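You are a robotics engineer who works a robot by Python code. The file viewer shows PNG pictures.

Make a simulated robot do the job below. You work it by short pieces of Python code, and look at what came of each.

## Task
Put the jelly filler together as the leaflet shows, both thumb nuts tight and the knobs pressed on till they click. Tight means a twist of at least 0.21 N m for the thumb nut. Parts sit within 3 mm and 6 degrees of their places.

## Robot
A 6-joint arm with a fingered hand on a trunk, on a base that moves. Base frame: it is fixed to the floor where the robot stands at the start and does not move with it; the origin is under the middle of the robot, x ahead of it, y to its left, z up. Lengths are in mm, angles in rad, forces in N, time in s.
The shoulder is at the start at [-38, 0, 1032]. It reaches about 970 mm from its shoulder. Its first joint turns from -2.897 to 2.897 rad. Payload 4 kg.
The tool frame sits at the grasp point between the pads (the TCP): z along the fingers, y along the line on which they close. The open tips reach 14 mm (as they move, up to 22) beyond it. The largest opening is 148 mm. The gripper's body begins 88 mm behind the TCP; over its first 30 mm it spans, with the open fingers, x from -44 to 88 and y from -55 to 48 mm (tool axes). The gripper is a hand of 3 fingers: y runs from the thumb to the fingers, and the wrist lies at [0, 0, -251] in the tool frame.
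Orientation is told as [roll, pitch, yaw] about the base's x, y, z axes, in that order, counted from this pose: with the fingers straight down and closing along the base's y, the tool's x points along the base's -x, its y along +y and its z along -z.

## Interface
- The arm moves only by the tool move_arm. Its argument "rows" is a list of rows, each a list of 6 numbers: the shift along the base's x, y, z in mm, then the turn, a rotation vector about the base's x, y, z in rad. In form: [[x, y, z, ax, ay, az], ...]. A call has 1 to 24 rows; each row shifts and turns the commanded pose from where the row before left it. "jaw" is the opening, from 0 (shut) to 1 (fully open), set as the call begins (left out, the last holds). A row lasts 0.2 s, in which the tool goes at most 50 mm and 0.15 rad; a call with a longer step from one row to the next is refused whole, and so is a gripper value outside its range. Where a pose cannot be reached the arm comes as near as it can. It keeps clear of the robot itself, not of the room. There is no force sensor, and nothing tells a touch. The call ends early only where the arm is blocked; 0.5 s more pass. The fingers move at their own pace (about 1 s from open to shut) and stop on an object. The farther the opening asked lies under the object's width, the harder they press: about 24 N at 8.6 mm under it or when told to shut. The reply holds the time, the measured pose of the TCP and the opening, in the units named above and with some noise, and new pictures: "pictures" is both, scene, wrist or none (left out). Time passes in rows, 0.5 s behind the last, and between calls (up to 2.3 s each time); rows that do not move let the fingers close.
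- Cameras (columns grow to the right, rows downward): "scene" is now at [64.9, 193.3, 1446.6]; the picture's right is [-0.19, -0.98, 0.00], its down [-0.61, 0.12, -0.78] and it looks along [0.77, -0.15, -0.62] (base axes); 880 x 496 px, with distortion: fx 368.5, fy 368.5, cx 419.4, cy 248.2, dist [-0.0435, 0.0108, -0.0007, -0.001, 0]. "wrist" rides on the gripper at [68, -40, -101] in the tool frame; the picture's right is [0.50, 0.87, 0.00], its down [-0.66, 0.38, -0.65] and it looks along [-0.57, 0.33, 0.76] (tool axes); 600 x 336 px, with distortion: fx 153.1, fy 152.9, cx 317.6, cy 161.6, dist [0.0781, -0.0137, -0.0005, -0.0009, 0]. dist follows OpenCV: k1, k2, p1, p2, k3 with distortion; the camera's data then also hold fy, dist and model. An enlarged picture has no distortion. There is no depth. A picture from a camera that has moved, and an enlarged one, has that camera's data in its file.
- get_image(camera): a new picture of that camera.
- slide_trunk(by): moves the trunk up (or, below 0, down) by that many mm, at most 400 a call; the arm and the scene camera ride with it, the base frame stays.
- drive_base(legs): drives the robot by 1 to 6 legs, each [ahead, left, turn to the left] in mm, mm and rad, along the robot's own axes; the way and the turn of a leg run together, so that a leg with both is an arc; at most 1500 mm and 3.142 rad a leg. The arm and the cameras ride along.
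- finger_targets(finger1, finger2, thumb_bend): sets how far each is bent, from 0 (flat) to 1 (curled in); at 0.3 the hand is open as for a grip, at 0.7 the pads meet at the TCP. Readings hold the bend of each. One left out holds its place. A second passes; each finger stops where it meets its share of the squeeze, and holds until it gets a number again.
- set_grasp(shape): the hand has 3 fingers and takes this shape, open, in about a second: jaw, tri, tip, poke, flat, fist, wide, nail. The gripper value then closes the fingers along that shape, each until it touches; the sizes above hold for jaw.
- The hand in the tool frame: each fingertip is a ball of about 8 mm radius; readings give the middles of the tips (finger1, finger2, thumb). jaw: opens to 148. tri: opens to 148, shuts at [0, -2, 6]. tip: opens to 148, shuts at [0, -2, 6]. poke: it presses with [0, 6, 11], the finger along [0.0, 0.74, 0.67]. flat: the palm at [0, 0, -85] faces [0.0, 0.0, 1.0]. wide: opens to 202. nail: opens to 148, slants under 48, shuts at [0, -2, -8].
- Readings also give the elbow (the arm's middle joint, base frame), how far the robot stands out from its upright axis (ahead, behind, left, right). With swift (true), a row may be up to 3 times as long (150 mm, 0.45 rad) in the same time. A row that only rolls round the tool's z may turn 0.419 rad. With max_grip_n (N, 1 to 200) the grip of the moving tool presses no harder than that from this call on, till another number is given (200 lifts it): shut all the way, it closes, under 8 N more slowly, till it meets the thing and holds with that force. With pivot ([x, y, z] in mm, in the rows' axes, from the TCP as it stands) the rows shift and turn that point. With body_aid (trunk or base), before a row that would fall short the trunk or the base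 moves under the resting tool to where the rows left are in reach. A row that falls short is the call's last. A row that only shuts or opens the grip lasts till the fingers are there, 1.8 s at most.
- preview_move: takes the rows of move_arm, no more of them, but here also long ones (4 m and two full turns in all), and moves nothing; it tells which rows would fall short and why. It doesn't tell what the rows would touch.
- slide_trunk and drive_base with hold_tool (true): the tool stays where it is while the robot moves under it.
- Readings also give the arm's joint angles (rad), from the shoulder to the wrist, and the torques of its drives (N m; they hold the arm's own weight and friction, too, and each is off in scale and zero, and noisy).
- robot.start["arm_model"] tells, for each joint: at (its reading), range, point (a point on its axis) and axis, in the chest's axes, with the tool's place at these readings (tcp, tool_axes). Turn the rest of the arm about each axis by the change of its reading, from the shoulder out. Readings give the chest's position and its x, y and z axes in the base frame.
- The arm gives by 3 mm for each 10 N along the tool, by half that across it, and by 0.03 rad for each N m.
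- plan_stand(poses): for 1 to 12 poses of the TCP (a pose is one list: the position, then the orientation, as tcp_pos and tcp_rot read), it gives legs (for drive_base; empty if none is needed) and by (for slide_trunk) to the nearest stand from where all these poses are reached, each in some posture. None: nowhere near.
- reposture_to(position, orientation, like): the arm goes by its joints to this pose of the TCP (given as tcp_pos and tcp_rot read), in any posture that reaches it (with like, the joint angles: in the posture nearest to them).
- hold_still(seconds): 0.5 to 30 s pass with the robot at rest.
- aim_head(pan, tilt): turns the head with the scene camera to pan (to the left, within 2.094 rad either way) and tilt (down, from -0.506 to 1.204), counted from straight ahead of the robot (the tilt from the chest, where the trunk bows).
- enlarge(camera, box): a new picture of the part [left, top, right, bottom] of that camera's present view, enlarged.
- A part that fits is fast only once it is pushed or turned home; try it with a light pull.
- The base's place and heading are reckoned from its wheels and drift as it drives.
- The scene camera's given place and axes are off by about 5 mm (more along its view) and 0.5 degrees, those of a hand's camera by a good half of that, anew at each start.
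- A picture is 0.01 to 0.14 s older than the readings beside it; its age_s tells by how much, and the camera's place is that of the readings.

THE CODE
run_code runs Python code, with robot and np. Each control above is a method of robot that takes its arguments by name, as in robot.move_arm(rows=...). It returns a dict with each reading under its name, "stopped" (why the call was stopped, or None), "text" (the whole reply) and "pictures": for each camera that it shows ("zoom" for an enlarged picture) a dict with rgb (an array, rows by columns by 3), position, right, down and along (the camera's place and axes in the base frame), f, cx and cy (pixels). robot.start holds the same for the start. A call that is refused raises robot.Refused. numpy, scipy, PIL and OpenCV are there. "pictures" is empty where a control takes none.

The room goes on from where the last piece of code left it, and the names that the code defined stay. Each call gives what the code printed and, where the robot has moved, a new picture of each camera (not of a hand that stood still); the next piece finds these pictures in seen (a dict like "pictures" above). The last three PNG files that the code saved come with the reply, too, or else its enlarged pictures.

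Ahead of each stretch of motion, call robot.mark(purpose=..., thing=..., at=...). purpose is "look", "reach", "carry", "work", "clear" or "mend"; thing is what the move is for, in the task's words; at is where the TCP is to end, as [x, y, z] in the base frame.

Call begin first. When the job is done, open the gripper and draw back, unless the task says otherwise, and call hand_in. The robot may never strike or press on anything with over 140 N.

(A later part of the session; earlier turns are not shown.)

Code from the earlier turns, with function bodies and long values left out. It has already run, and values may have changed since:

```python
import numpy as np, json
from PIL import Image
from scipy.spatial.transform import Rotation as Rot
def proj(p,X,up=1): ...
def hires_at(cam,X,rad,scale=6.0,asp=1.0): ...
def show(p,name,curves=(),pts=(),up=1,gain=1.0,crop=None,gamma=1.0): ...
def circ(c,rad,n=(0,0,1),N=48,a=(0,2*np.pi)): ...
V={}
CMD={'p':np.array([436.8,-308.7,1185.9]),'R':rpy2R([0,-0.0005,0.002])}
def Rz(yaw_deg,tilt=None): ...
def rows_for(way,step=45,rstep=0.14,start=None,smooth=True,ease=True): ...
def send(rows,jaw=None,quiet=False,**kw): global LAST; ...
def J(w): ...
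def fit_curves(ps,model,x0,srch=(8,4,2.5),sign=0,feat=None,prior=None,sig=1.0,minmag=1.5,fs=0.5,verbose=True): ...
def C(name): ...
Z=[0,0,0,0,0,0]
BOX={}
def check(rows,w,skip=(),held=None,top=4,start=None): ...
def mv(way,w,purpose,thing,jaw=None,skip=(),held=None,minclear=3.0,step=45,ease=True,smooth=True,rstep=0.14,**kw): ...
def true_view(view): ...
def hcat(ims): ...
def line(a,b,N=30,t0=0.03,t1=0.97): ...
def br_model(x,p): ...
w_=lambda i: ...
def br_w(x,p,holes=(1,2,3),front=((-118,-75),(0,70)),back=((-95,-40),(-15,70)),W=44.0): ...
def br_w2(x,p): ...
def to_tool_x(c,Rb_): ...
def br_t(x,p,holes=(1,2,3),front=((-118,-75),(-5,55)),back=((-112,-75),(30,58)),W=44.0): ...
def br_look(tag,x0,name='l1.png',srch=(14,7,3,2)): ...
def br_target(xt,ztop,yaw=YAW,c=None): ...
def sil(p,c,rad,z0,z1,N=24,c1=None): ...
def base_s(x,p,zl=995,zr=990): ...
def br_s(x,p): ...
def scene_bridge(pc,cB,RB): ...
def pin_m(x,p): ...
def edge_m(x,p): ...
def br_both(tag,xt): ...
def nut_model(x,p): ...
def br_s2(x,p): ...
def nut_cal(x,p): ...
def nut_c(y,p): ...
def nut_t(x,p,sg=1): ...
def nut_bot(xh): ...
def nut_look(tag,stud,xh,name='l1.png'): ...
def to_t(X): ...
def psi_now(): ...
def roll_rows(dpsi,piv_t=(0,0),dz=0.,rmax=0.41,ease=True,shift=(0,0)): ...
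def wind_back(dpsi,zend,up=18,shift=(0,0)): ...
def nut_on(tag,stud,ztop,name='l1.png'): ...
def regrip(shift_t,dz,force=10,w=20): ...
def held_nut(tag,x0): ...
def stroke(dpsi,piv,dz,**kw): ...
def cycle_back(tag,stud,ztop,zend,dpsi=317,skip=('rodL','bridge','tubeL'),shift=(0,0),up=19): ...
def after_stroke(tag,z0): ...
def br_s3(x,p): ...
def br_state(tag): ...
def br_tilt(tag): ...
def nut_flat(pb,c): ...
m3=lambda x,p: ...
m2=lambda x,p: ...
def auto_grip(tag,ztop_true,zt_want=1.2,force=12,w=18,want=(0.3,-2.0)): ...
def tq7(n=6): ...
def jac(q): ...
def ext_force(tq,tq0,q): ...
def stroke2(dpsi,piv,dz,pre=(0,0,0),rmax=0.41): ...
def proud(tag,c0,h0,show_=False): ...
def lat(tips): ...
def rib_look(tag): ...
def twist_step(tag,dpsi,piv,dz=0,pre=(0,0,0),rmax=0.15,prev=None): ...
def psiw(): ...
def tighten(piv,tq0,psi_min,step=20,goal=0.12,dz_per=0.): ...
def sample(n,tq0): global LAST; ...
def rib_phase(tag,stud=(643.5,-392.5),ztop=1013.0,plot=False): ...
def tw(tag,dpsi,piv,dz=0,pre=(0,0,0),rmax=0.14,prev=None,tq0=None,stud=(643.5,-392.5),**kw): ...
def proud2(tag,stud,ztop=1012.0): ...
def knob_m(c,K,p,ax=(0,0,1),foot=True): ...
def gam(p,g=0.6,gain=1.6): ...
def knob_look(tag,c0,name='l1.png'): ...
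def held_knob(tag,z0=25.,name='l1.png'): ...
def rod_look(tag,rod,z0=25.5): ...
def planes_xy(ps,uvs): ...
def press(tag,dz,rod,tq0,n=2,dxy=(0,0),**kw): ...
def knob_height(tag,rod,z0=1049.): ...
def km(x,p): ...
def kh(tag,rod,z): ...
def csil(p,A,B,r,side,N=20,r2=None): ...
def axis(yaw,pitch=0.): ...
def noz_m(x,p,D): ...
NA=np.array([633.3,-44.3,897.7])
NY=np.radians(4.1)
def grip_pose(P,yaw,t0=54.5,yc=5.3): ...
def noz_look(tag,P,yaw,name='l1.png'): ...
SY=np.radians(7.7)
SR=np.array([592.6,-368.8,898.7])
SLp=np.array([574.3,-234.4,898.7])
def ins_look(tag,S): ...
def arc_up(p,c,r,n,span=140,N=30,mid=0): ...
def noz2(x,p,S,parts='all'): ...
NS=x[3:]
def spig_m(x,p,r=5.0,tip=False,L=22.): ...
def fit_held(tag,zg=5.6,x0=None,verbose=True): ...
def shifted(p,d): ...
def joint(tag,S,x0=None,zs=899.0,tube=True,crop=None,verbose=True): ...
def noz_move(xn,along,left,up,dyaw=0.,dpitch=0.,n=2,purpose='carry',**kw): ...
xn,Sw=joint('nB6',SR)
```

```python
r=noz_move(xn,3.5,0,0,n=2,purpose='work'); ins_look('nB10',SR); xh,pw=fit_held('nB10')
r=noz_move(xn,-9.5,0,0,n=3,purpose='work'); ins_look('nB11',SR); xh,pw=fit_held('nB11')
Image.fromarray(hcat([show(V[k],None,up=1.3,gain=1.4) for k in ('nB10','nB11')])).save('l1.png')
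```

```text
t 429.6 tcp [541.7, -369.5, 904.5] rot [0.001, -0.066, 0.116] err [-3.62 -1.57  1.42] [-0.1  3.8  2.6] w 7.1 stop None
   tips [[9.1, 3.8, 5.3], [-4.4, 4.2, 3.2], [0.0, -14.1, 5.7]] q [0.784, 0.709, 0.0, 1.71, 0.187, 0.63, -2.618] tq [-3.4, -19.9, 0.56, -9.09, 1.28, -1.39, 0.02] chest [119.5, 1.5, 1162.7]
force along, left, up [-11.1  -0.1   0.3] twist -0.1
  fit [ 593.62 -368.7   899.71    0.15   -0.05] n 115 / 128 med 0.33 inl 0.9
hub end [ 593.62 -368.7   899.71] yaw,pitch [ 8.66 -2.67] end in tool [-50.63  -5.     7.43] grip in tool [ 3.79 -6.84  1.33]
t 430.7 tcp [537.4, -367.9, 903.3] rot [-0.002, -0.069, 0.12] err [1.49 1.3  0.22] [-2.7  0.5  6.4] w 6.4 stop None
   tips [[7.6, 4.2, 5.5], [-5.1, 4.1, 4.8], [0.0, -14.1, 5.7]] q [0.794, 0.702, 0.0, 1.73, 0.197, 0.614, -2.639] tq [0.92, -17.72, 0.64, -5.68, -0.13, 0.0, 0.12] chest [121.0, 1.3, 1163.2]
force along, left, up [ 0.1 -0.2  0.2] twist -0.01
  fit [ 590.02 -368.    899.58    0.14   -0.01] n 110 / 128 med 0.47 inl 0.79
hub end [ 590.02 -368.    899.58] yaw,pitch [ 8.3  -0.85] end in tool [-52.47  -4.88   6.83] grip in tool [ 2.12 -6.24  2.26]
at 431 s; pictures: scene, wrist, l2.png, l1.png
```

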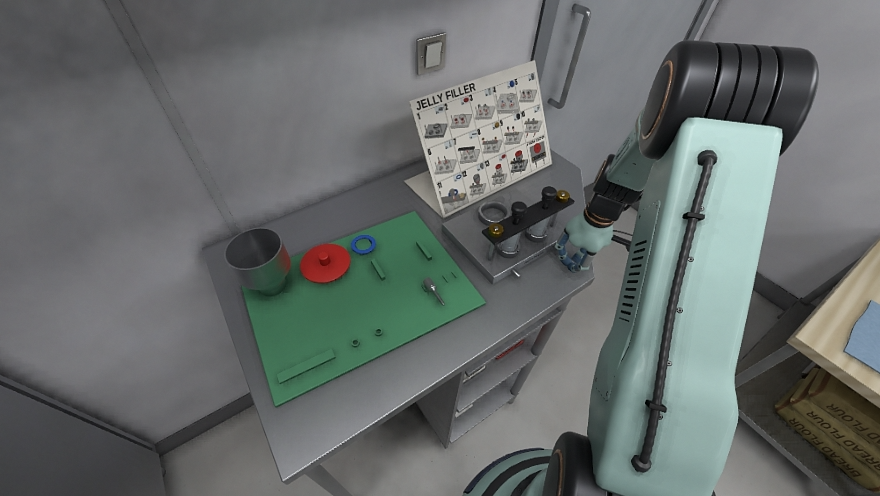

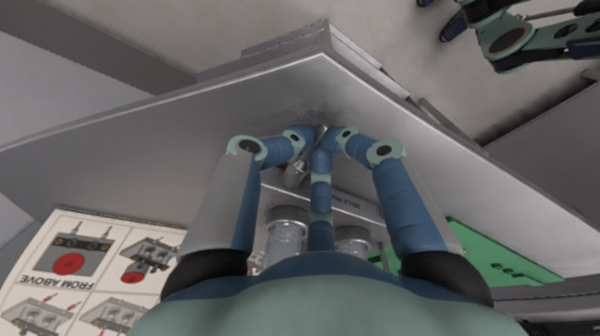

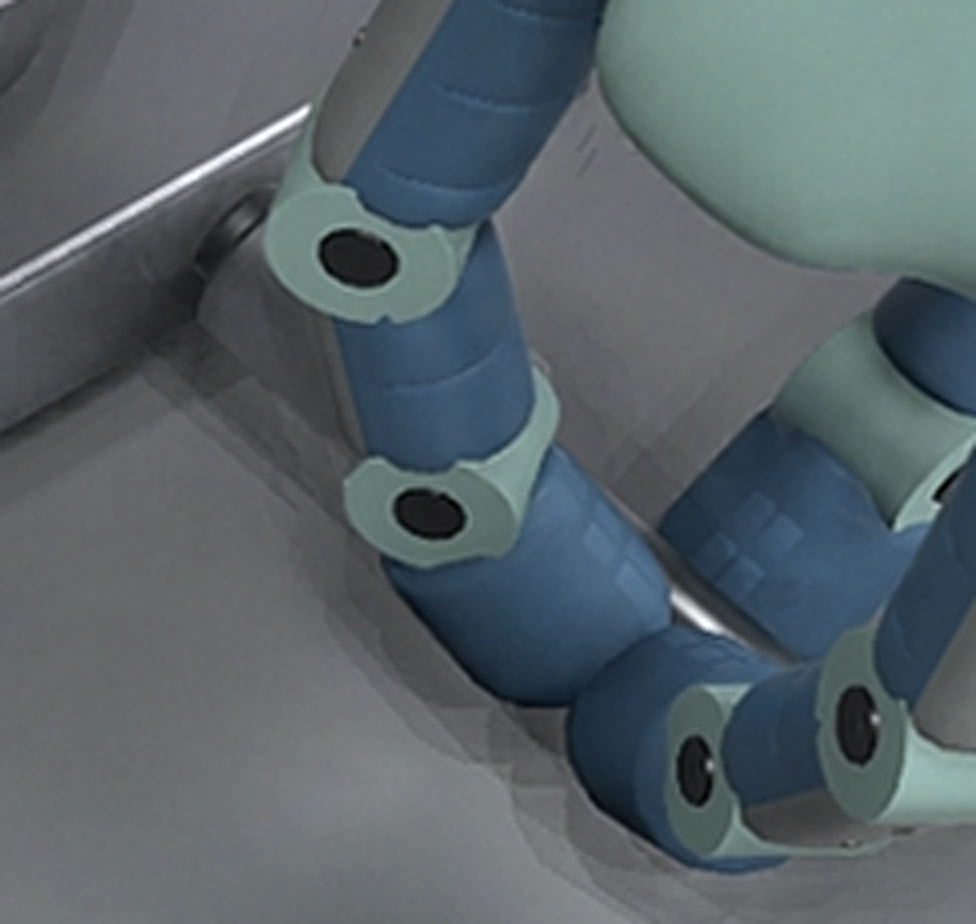

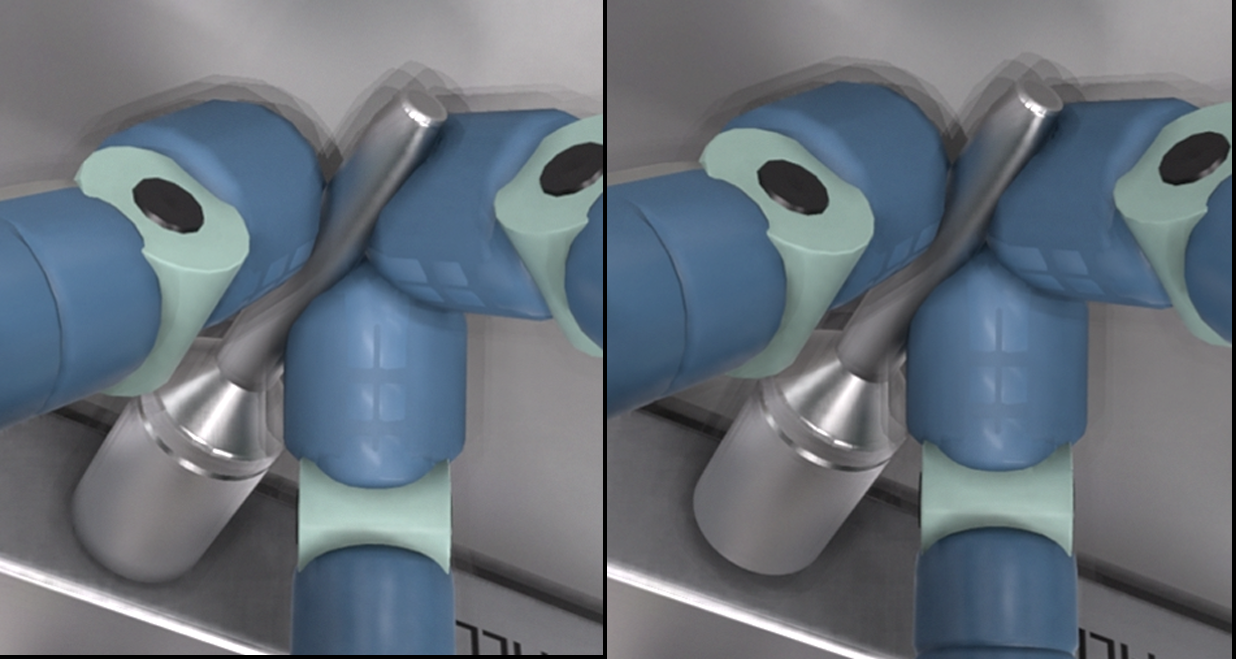

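```python
r=noz_move(xn,12.5,0,0.3,n=3,purpose='work'); ins_look('nB12',SR); xh,pw=fit_held('nB12')
p=hires_at('scene',[[570,-170,900],[600,-420,900],[615,-195,1020],[643,-393,1020],[770,-150,910]],12); V['nB12b']=p; br_state('nB12b')
Image.fromarray(hcat([show(V[k],None,up=1.3,gain=1.4) for k in ('nB11','nB12')])).save('l1.png')
```

```text
t 431.7 tcp [543.6, -369.1, 902.2] rot [-0.002, -0.063, 0.119] err [-4.69 -1.58 -1.18] [-3.4  6.5  5.4] w 6.6 stop None
   tips [[8.8, 2.6, 5.9], [-2.7, 4.3, 3.2], [0.0, -14.1, 5.7]] q [0.778, 0.714, 0.0, 1.705, 0.185, 0.632, -2.611] tq [-3.51, -20.31, 0.47, -9.46, 1.38, -1.55, 0.03] chest [118.5, 1.5, 1163.0]
force along, left, up [-11.9   0.1  -0. ] twist -0.09
  fit [ 598.1  -367.88  899.02    0.11    0.01] n 56 / 128 med 0.41 inl 0.79
hub end [ 598.1  -367.88  899.02] yaw,pitch [6.38 0.76] end in tool [-53.01  -5.65   6.19] grip in tool [ 1.72 -5.23  3.49]
nB12b base [ 629.15 -294.14] 97.64 bridge-base [ 0.16 -1.36] yaw -0.03 pitch 0.32
at 432 s; pictures: scene, wrist, l2.png, l1.png
```

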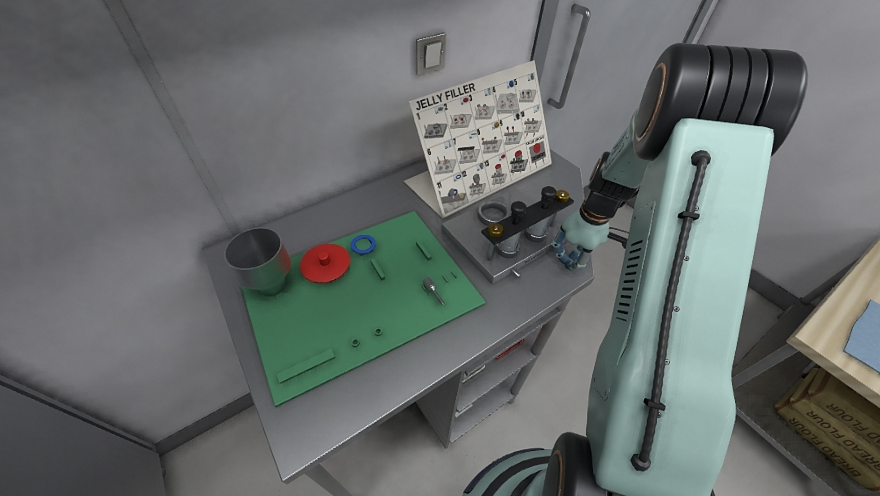

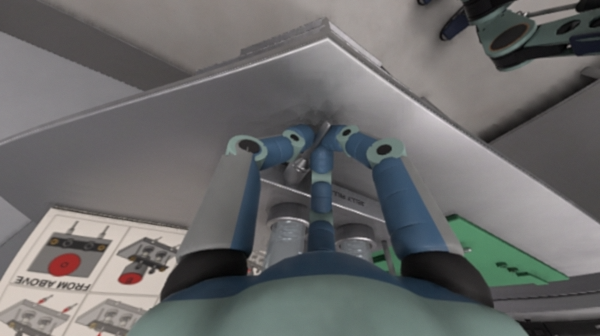

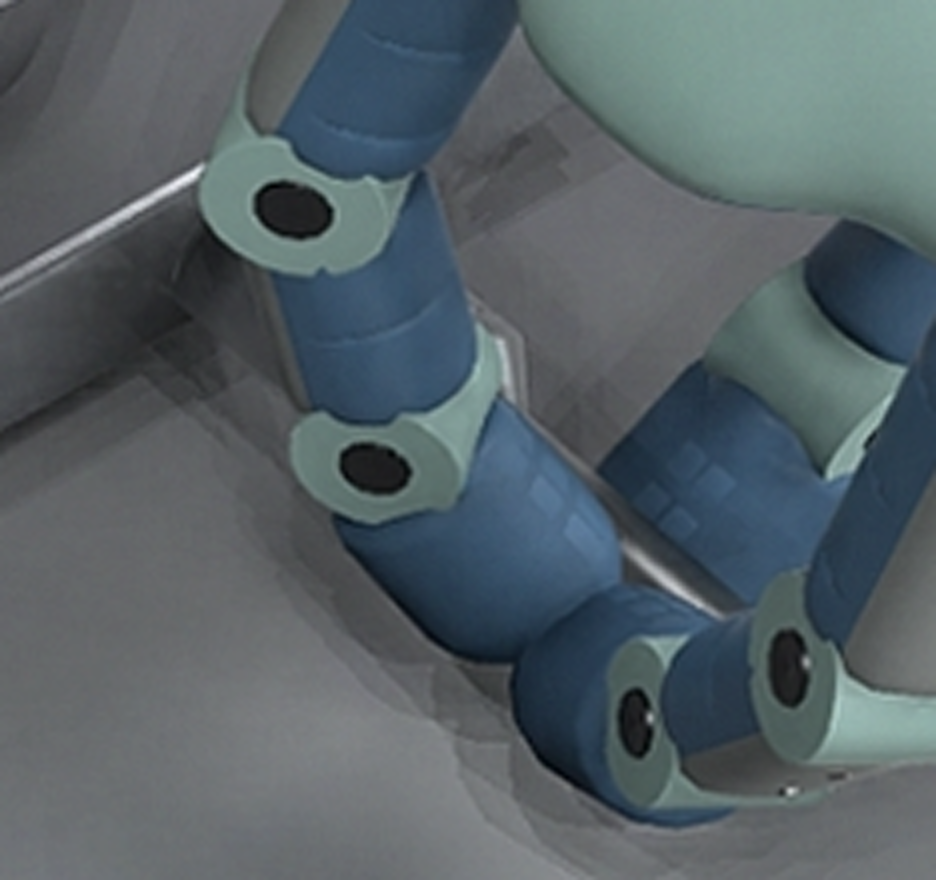

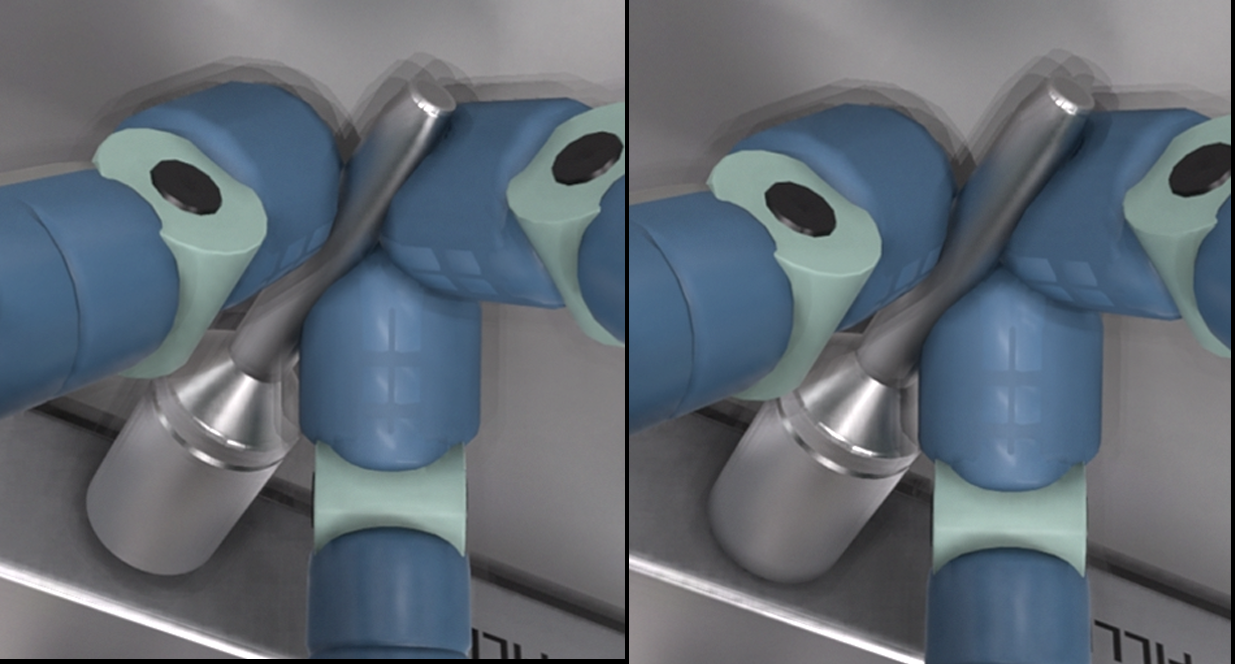

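```python
r=noz_move(xn,-4.5,0,0.5,n=1,purpose='clear')
a=axis(SY)
robot.mark(purpose='clear',thing='nozzle',at=list(map(float,CMD['p']-a*8+[0,0,34])))
r=send([Z,list(np.r_[-a*4+[0,0,3],0,0,0]),list(np.r_[-a*2+[0,0,14],0,0,0]),list(np.r_[-a*2+[0,0,17],0,0,0])],jaw=J(27),pictures='none')
ins_look('nB13',SR)
p=hires_at('wrist',[SR,SR-a*74],18); V['nB13']=p
pw=gam(true_view('nB13'),0.7,1.3)
x=fit_curves(pw,lambda x,p:noz2(x,p,NS),np.r_[593,-368,899,SY,0],srch=(10,6,3,2),prior=lambda x:[(x[2]-899)*10]); print(np.degrees(x[3:]))
Image.fromarray(show(pw,None,[k[0] for k in noz2(x,pw,NS)],up=1.8)).save('l1.png')
```

```text
t 432.3 tcp [543.0, -369.5, 903.3] rot [-0.001, -0.067, 0.12] err [-0.83 -1.37 -0.58] [-1.9  2.6  6.5] w 7.0 stop None
   tips [[7.3, 3.4, 4.7], [-3.8, 4.6, 3.1], [0.0, -14.1, 5.7]] q [0.782, 0.707, 0.0, 1.714, 0.19, 0.625, -2.621] tq [-0.65, -19.54, 0.48, -6.39, 0.36, -0.47, 0.01] chest [121.0, 1.7, 1162.6]
force along, left, up [-3.8 -0.5 -0.4] twist -0.11
t 434.2 tcp [535.8, -371.3, 936.9] rot [-0.004, -0.068, 0.119] err [-0.11 -2.1  -0.98] [-4.8  1.3  5.3] w 27.4 stop None
   tips [[18.5, 11.3, 5.2], [-18.1, 9.7, 5.2], [-0.3, -21.8, 6.0]] q [0.801, 0.637, 0.0, 1.731, 0.183, 0.679, -2.627] tq [0.44, -18.45, 0.66, -5.46, -0.11, 0.06, 0.13] chest [120.9, 1.7, 1162.5]
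  fit [ 592.1  -368.16  900.88    0.16   -0.03] n 135 / 156 med 0.37 inl 0.91
[ 9.41 -1.9 ]
at 434 s; pictures: scene, wrist, l2.png, l1.png
```

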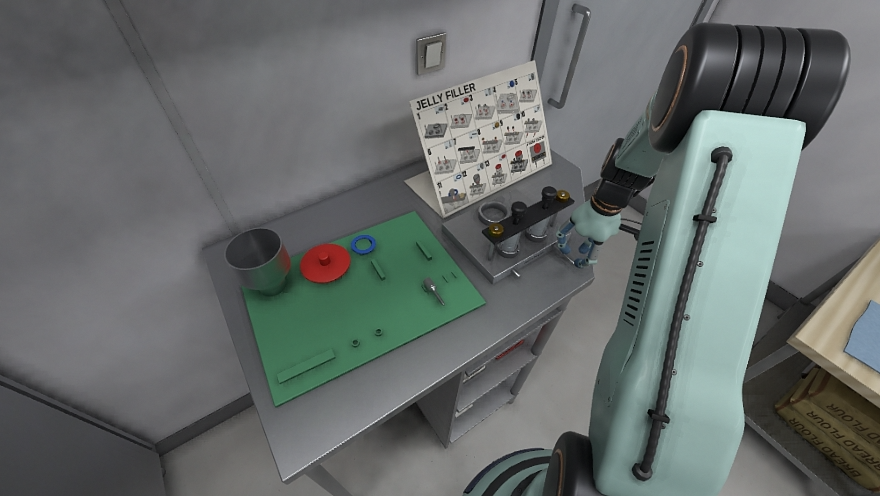

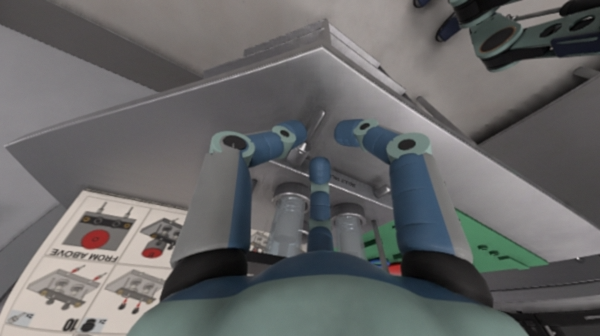

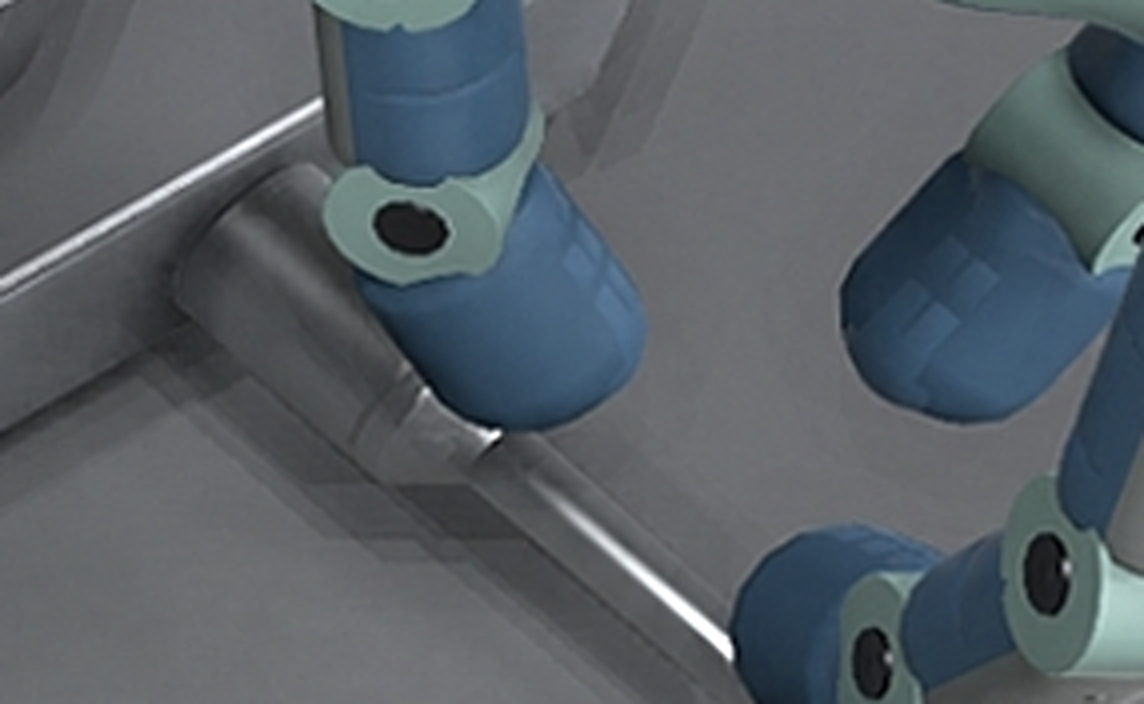

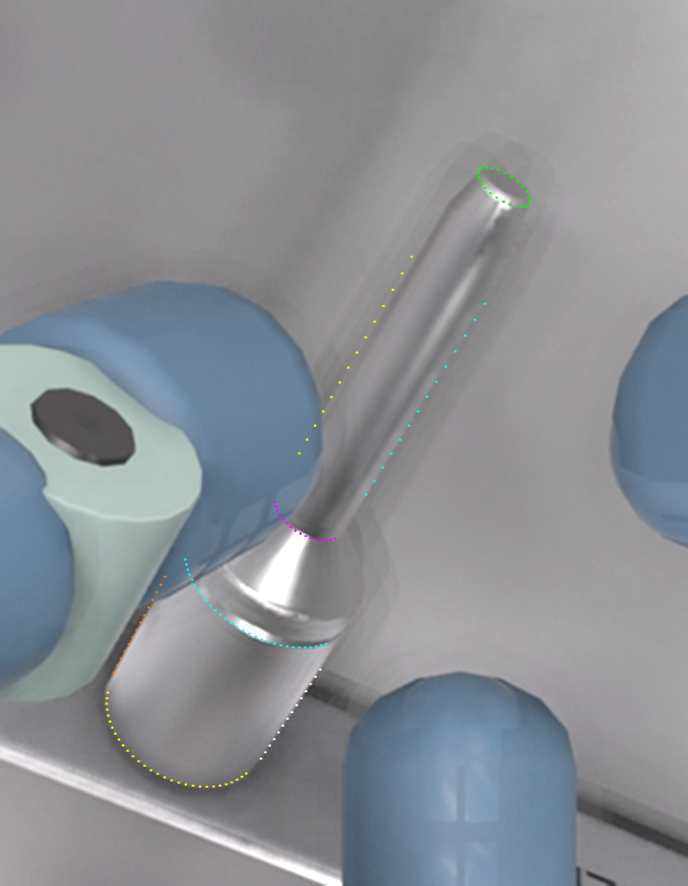

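```python
RS=Rot.from_euler('z',SY).as_matrix()
BOX['nozR_hub']=(SR-axis(SY)*13.5,RS,np.array([13.5,9.4,9.4])); BOX['nozR_tube']=(SR-axis(SY)*50,RS,np.array([24,3.8,3.8]))
g=grip_pose(NA,NY); tg=np.r_[g[:2]+[-0.1,1.9],930]; print(tg)
way=[([515,-320,955],Rz(7),45),([508,-190,965],Rz(6),48),([565,-60,962],Rz(4.3),48),(np.r_[tg[:2],945],Rz(4.2),30),(tg,Rz(4.2),20)]
r=mv(way,28,'reach','nozzle',jaw=28)
def mat_noz(tag,P):
    noz_look(tag,P,NY); p2=gam(true_view(tag),0.7,1.3)
    x=fit_curves(p2,lambda x,p:noz2(np.r_[x[:2],899.5,x[2],0],p,NS),[P[0],P[1],NY],srch=(12,8,5,3,2)); xm=np.r_[x[:2],899.5,x[2],0]
    print('hub end',xm[:3],np.degrees(x[2]),'in tool',(xm[:3]-p2['T'])@p2['R'])
    Image.fromarray(show(p2,None,[k[0] for k in noz2(xm,p2,NS)],up=1.6)).save('l1.png'); return xm
xm=mat_noz('nA1',NA)
```

```text
[578.46 -41.01 930.  ]
clear: [(12.5, 'hubA', 'f2', 9), (17.6, 'tubA', 'th', 9), (22.6, 'bridge', 'f2', 4), (23.6, 'nozR_tube', 'th', 0)]
t 436.7 tcp [578.4, -41.6, 930.2] rot [0.002, -0.002, 0.079] err [-0.06 -0.59  0.2 ] [ 2.1 -1.8  5.7] w 28.2 stop None
   tips [[18.5, 11.3, 5.2], [-19.3, 10.8, 4.6], [-0.3, -21.8, 6.0]] q [0.105, 0.456, 0.0, 2.082, 0.021, 0.518, -1.77] tq [0.3, -14.64, 0.64, -4.67, 0.02, -0.07, 0.06] chest [120.7, 1.8, 1162.5]
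T [578.09 -41.76 929.46]
  fit [633.47 -44.37   0.07] n 137 / 156 med 0.41 inl 0.88
hub end [633.47 -44.37 899.5 ] 3.8536262000655017 in tool [-54.96  -6.99  30.04]
at 437 s; pictures: scene, wrist, l1.png
```

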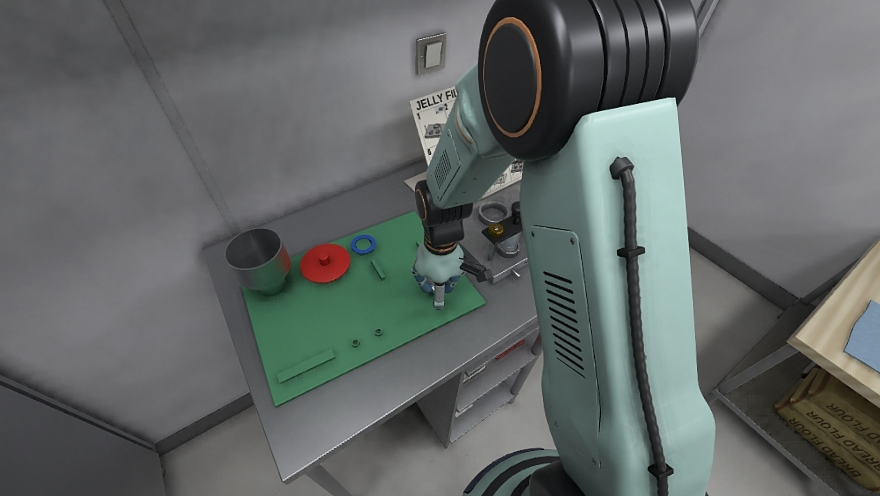

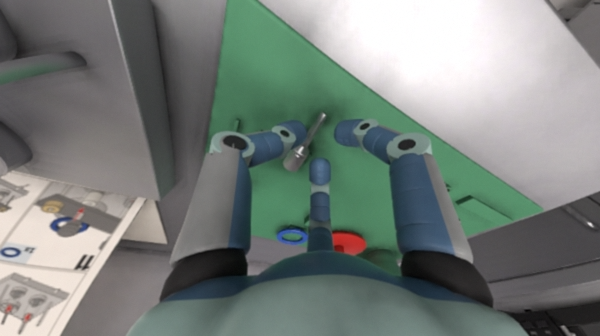

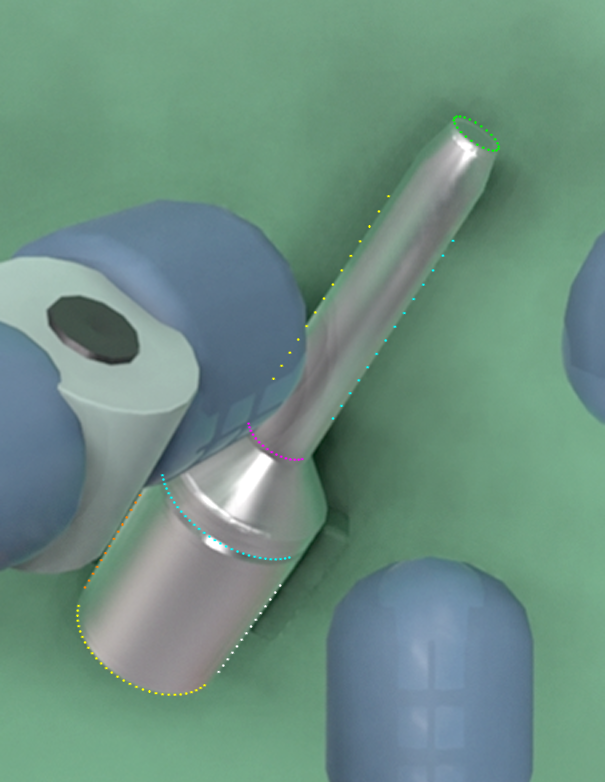

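```python
tg=np.r_[CMD['p'][:2]+[0.1,-0.7],904.5]
r=mv([(np.r_[tg[:2],914],None,16),(tg,None,10)],28,'reach','nozzle',skip=('mat','table'),minclear=-1,ease=False,smooth=False)
xm=mat_noz('nA2',NA)
```

```text
clear: [(2.0, 'hubA', 'f2', 1), (4.1, 'tubA', 'th', 1), (75.7, 'bridge', 'th', 0), (77.4, 'gbar', 'f2', 1)]
t 437.5 tcp [578.4, -42.6, 904.7] rot [0.002, -0.002, 0.079] err [-0.16 -0.89  0.2 ] [ 2.1 -1.8  5.7] w 28.2 stop None
   tips [[18.5, 11.3, 5.2], [-19.3, 10.8, 4.6], [0.6, -21.0, 5.1]] q [0.108, 0.513, 0.0, 2.082, 0.024, 0.461, -1.777] tq [-0.22, -15.02, 0.67, -4.06, -0.09, -0.07, 0.08] chest [120.7, 1.8, 1162.5]
T [578.23 -43.   904.71]
  fit [632.95 -44.28   0.07] n 138 / 156 med 0.47 inl 0.79
hub end [632.95 -44.28 899.5 ] 4.030585704973964 in tool [-54.44  -5.59   5.29]
at 437 s; pictures: scene, wrist, l1.png
```

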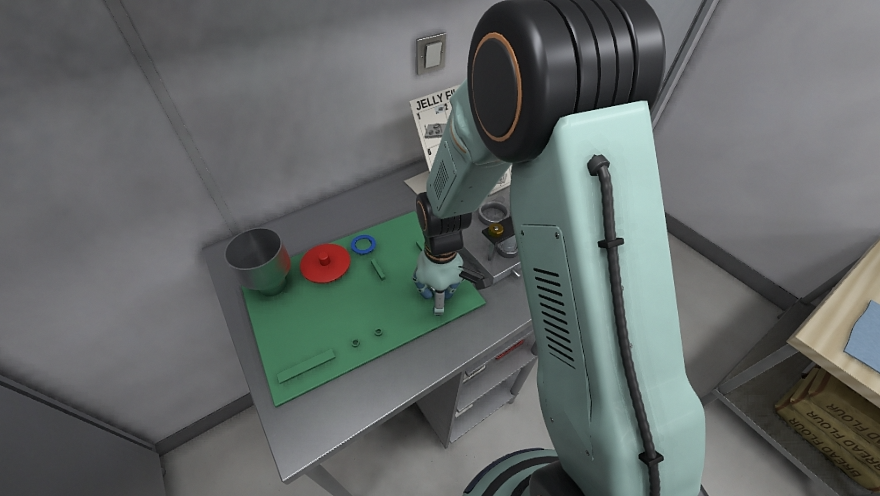

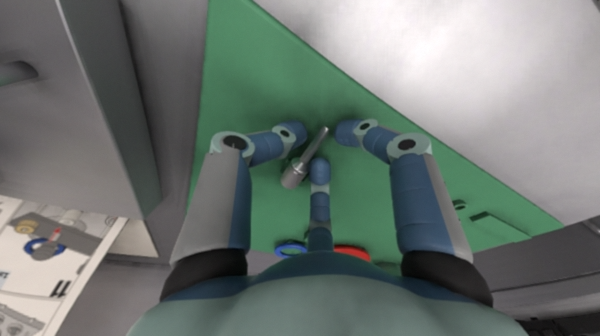

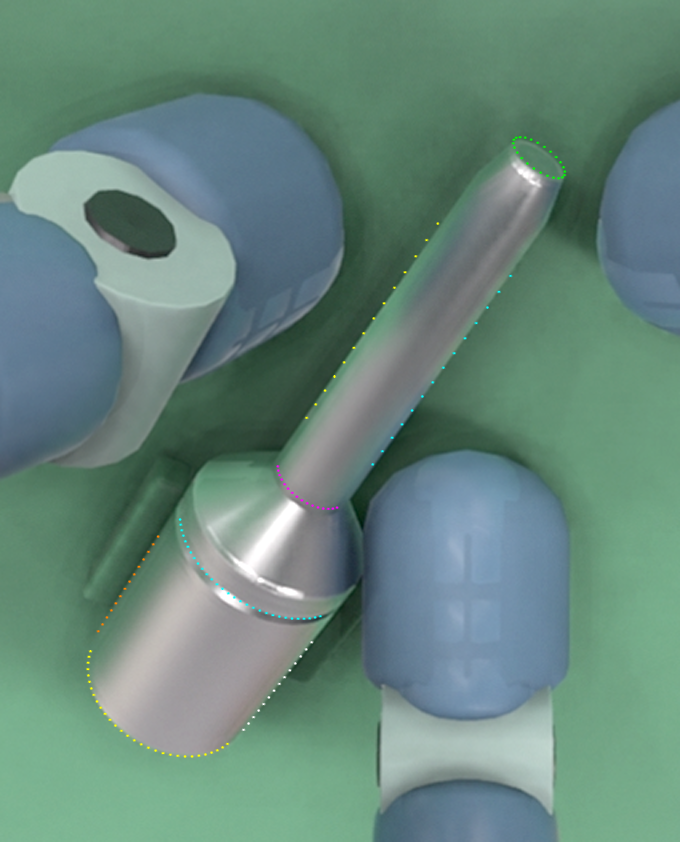

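```python
robot.mark(purpose='reach',thing='nozzle',at=list(map(float,CMD['p'])))
r=send([[0,0,0.7,0,0,0],Z],jaw=0,pictures='none',max_grip_n=10)
t=np.array(r['fingertips']); assert t[2,1]<-11 and r['gripper_width']>3
for k in ('hubA','tubA'): BOX.pop(k,None)
nn=np.array([-np.sin(SY),np.cos(SY),0])
Rh=Rot.from_rotvec(np.radians(-3.2)*nn).as_matrix()@Rz(6.8)
tg=np.array([489.6,-238.5,905.0]); p0=CMD['p'].copy()
way=[(p0+[0,0,20],None,14),([545,-75,942],Rz(5),42),([490,-165,938],Rh,48),([484,-228,916],Rh,40),(tg,Rh,13)]
rows=rows_for(way); print(robot.preview_move(rows=rows)['text'])
r=mv(way,10,'carry','nozzle',skip=('mat',))
TQN=np.array(r['joint torques'])
ins_look('nA5',SLp); xh,pw=fit_held('nA5')
```

```text
t 439.0 tcp [578.4, -42.6, 904.5] rot [0.002, -0.002, 0.079] err [-0.16 -0.89 -0.7 ] [ 2.1 -1.8  5.7] w 11.0 stop None
   tips [[6.5, 6.1, 3.0], [-6.8, 7.0, 3.2], [-0.2, -11.9, 5.9]] q [0.108, 0.513, 0.0, 2.082, 0.026, 0.459, -1.778] tq [-0.25, -15.22, 0.43, -4.35, 0.0, 0.02, 0.09] chest [120.9, 1.8, 1162.5]
every row is in reach
fingertips at the last pose, as now bent (base frame): [[483.0, -234.0, 902.0], [496.0, -233.0, 902.0], [492.0, -251.0, 899.0]]
clear: [(5.0, 'table', 'f1', 8), (30.6, 'spigL', 'f2', 8), (46.5, 'plate', 'f2', 8), (51.4, 'bridge', 'th', 3)]
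t 441.3 tcp [490.2, -238.5, 903.6] rot [0.0, -0.057, 0.123] err [ 0.6  0.  -1.4] [-0.7 -1.3  4.3] w 11.1 stop None
   tips [[6.5, 6.1, 3.0], [-6.8, 7.0, 3.2], [-0.2, -11.9, 5.9]] q [0.644, 0.499, 0.0, 2.164, 0.25, 0.379, -2.564] tq [-0.07, -14.48, 0.38, -3.96, -0.1, -0.13, 0.08] chest [120.9, 1.7, 1162.5]
  fit [ 543.32 -237.36  899.76    0.13   -0.07] n 102 / 128 med 0.48 inl 0.81
hub end [ 543.32 -237.36  899.76] yaw,pitch [ 7.54 -3.8 ] end in tool [-52.61  -5.     6.92] grip in tool [ 1.77 -5.45  0.16]
at 441 s; pictures: scene, wrist, l1.png, l2.png
```

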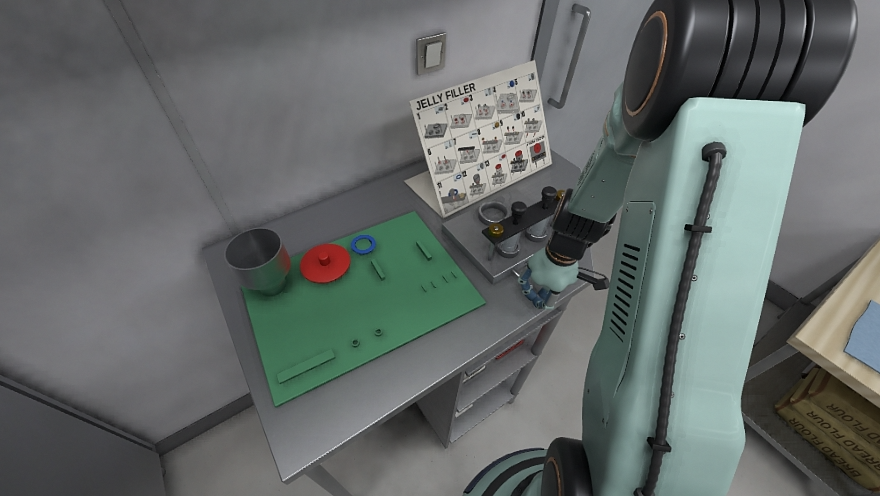

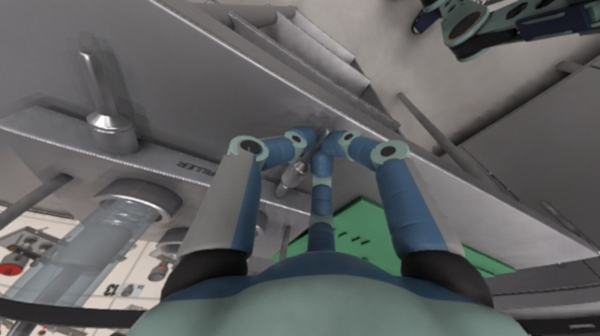

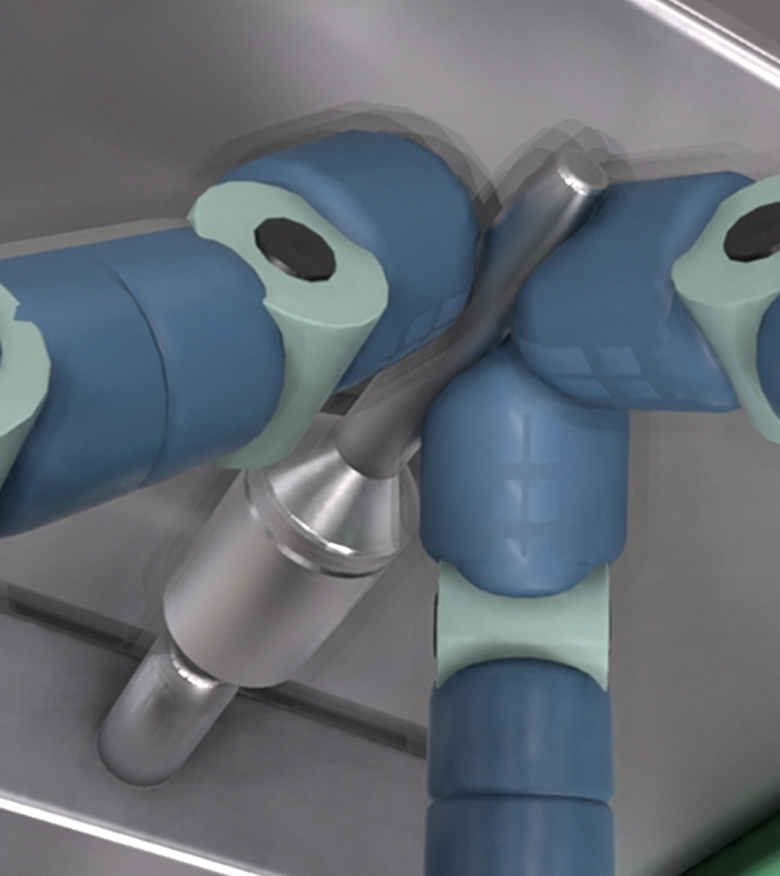

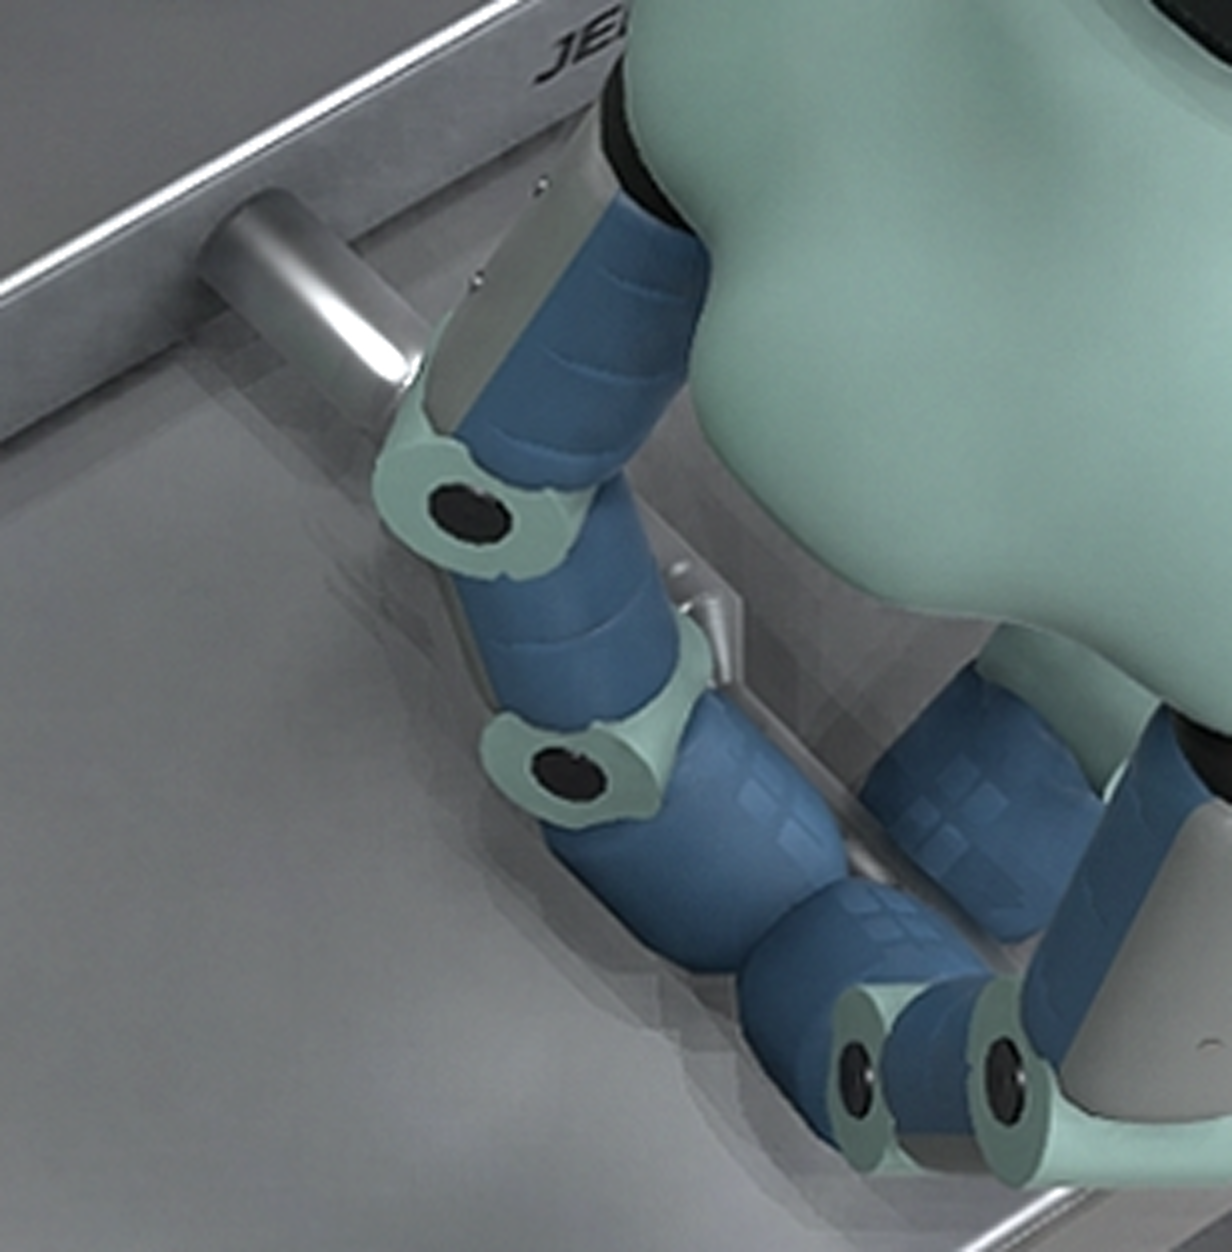

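```python
def joint2(tag,S,zs=899.0):
    pw=gam(true_view(tag),0.7,1.3); ps=gam(C(tag+'s'),0.7,1.3)
    xs=fit_curves(pw,lambda x,p:spig_m(np.r_[x[:2],zs,SY],p,5.75),S[:2],srch=(10,6,3,2),verbose=False); Sw=np.r_[xs,zs]
    xq=fit_curves(ps,lambda x,p:spig_m(np.r_[x[:2],zs,SY],p,5.75),S[:2],srch=(8,4,2),verbose=False); print('scene',xq,'wrist',xs)
    ps=shifted(ps,np.r_[xs-xq,0]); x0,_=fit_held(tag,verbose=False)
    def m(x,p):
        if p['cam']=='wrist': return noz2(x,p,NS,'hub')
        P=np.array(x[:3]); a=-axis(x[3],x[4]); out=[]
        for t0,t1,r0,r1 in ((17,26,NS[0],NS[0]),(28.5,33,8.4,4.7),(36,47,NS[3],NS[3])):
            sl=[csil(p,P+a*t0,P+a*t1,r0,s,N=14,r2=r1) for s in (1,-1)]; sl=sl[int(np.argmin([proj(p,k[0])[:,1].mean() for k in sl]))]
            out.append((sl[0],{'closed':False,'k':0.6}))
        return [out[0],out[2]]
    x=fit_curves([pw,ps],m,x0+[1,0.4,-1,0,0.01],srch=(9,6,3,2),minmag=0.8)
    a=axis(SY); n=np.array([-a[1],a[0],0]); d=Sw-x[:3]; T=pw['T']; R=pw['R']
    print('hub end',x[:3].round(2),'yaw,pitch',np.degrees(x[3:]).round(2),'| root - hub end: along, left, up',np.round([d@a,d@n,d[2]],2),'| end in tool',((x[:3]-T)@R).round(2),'grip in tool',((x[:3]-axis(x[3],x[4])*54.8-T)@R).round(2))
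    A=show(pw,None,[k[0] for k in m(x,pw)]+[k[0] for k in spig_m(np.r_[Sw,SY],pw,5.75)],up=1.4)
    P=x[:3]; a_=-axis(x[3],x[4])
    B=show(ps,None,[k[0] for k in m(x,ps)]+[k[0] for k in spig_m(np.r_[Sw,SY],ps,5.75)]+[circ(P+a_*27.2,NS[0],a_)],up=3)
    Image.fromarray(hcat([A,B])).save('l1.png'); return x,Sw
xn,Sw=joint2('nA5',SLp)
```

```text
scene [ 576.09 -233.92] wrist [ 575.44 -233.8 ]
  fit [ 546.22 -236.54  897.95    0.11   -0.04] n 133 / 156 med 0.35 inl 0.83
hub end [ 546.22 -236.54  897.95] yaw,pitch [ 6.46 -2.06] | root - hub end: along, left, up [29.32 -1.2   1.05] | end in tool [-55.48  -4.54   8.89] grip in tool [-0.92 -3.96  3.79]
at 441 s; pictures: l1.png
```

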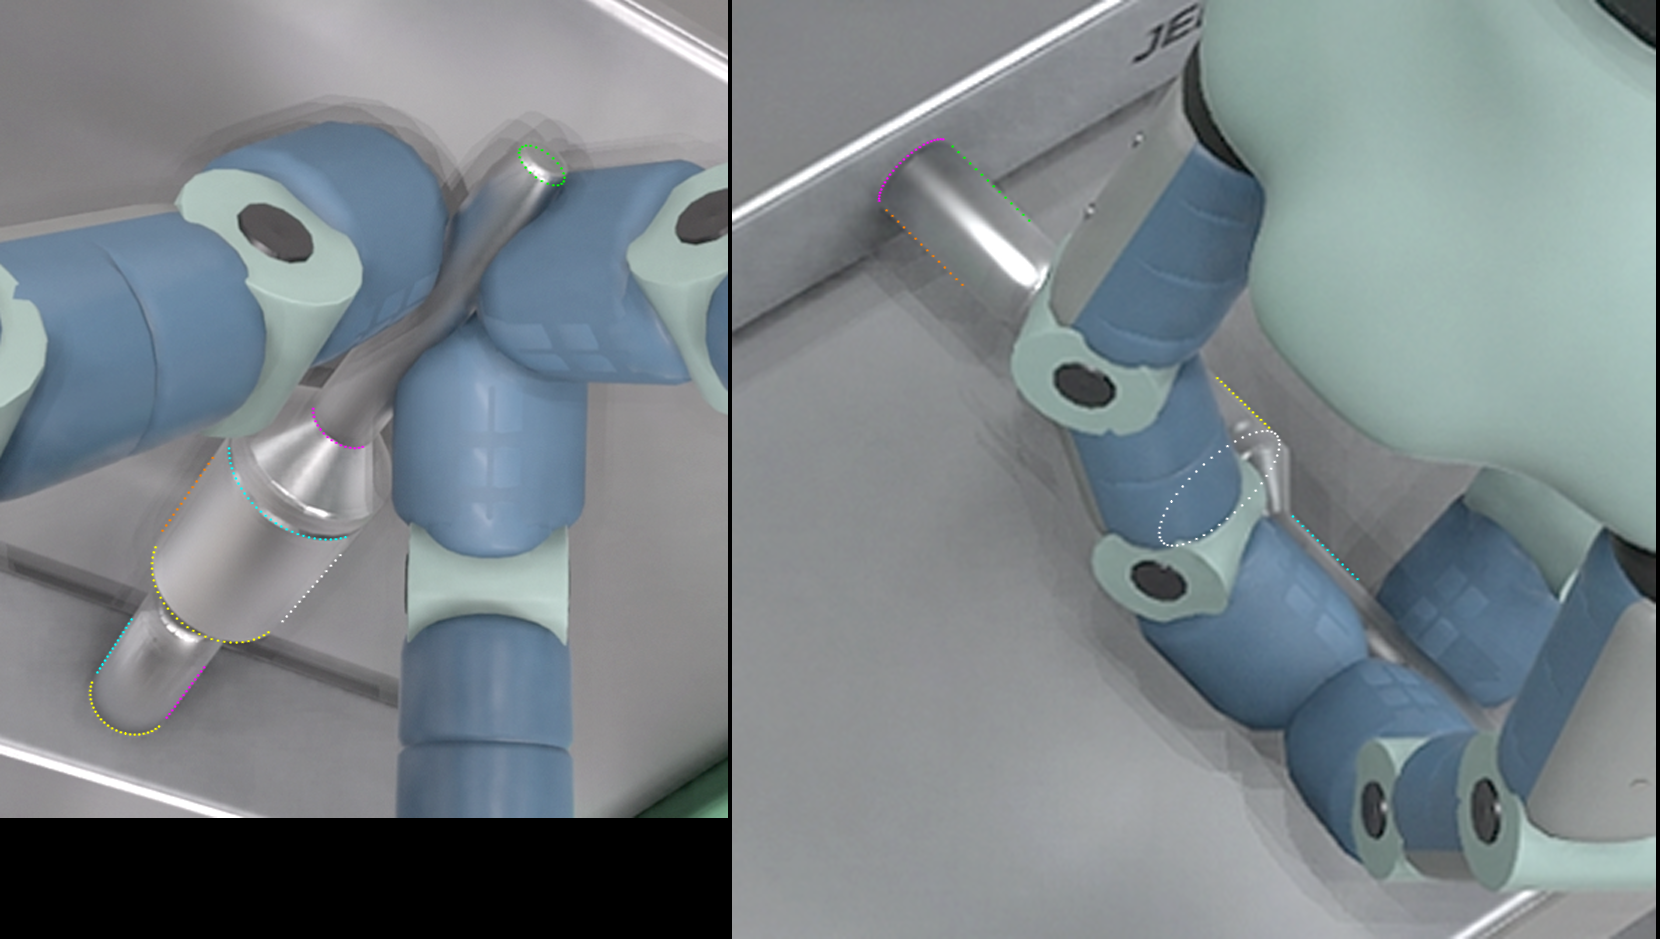

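```python
r=noz_move(xn,3.5,-1.0,1.0,0.9,1.5)
ins_look('nA6',SLp); xn,Sw=joint2('nA6',SLp)
```

```text
t 442.0 tcp [491.9, -240.0, 905.6] rot [-0.002, -0.086, 0.141] err [-1.26 -0.1   1.04] [-2.5 -4.4  6.4] w 10.5 stop None
   tips [[6.5, 6.1, 3.0], [-6.8, 7.0, 3.2], [-0.2, -11.9, 5.9]] q [0.654, 0.497, 0.0, 2.169, 0.318, 0.363, -2.655] tq [0.68, -15.04, 0.71, -4.03, 0.03, -0.16, 0.03] chest [120.7, 1.8, 1162.5]
force along, left, up [-0.4 -0.2 -0.8] twist -0.03
scene [ 576.05 -233.93] wrist [ 576.3  -233.29]
  fit [ 549.15 -237.06  900.91    0.13    0.01] n 136 / 156 med 0.5 inl 0.74
hub end [ 549.15 -237.06  900.91] yaw,pitch [7.29 0.64] | root - hub end: along, left, up [27.41  0.09 -1.91] | end in tool [-55.92  -4.4    8.59] grip in tool [-1.27 -3.69  4.53]
at 442 s; pictures: scene, wrist, l2.png, l1.png
```

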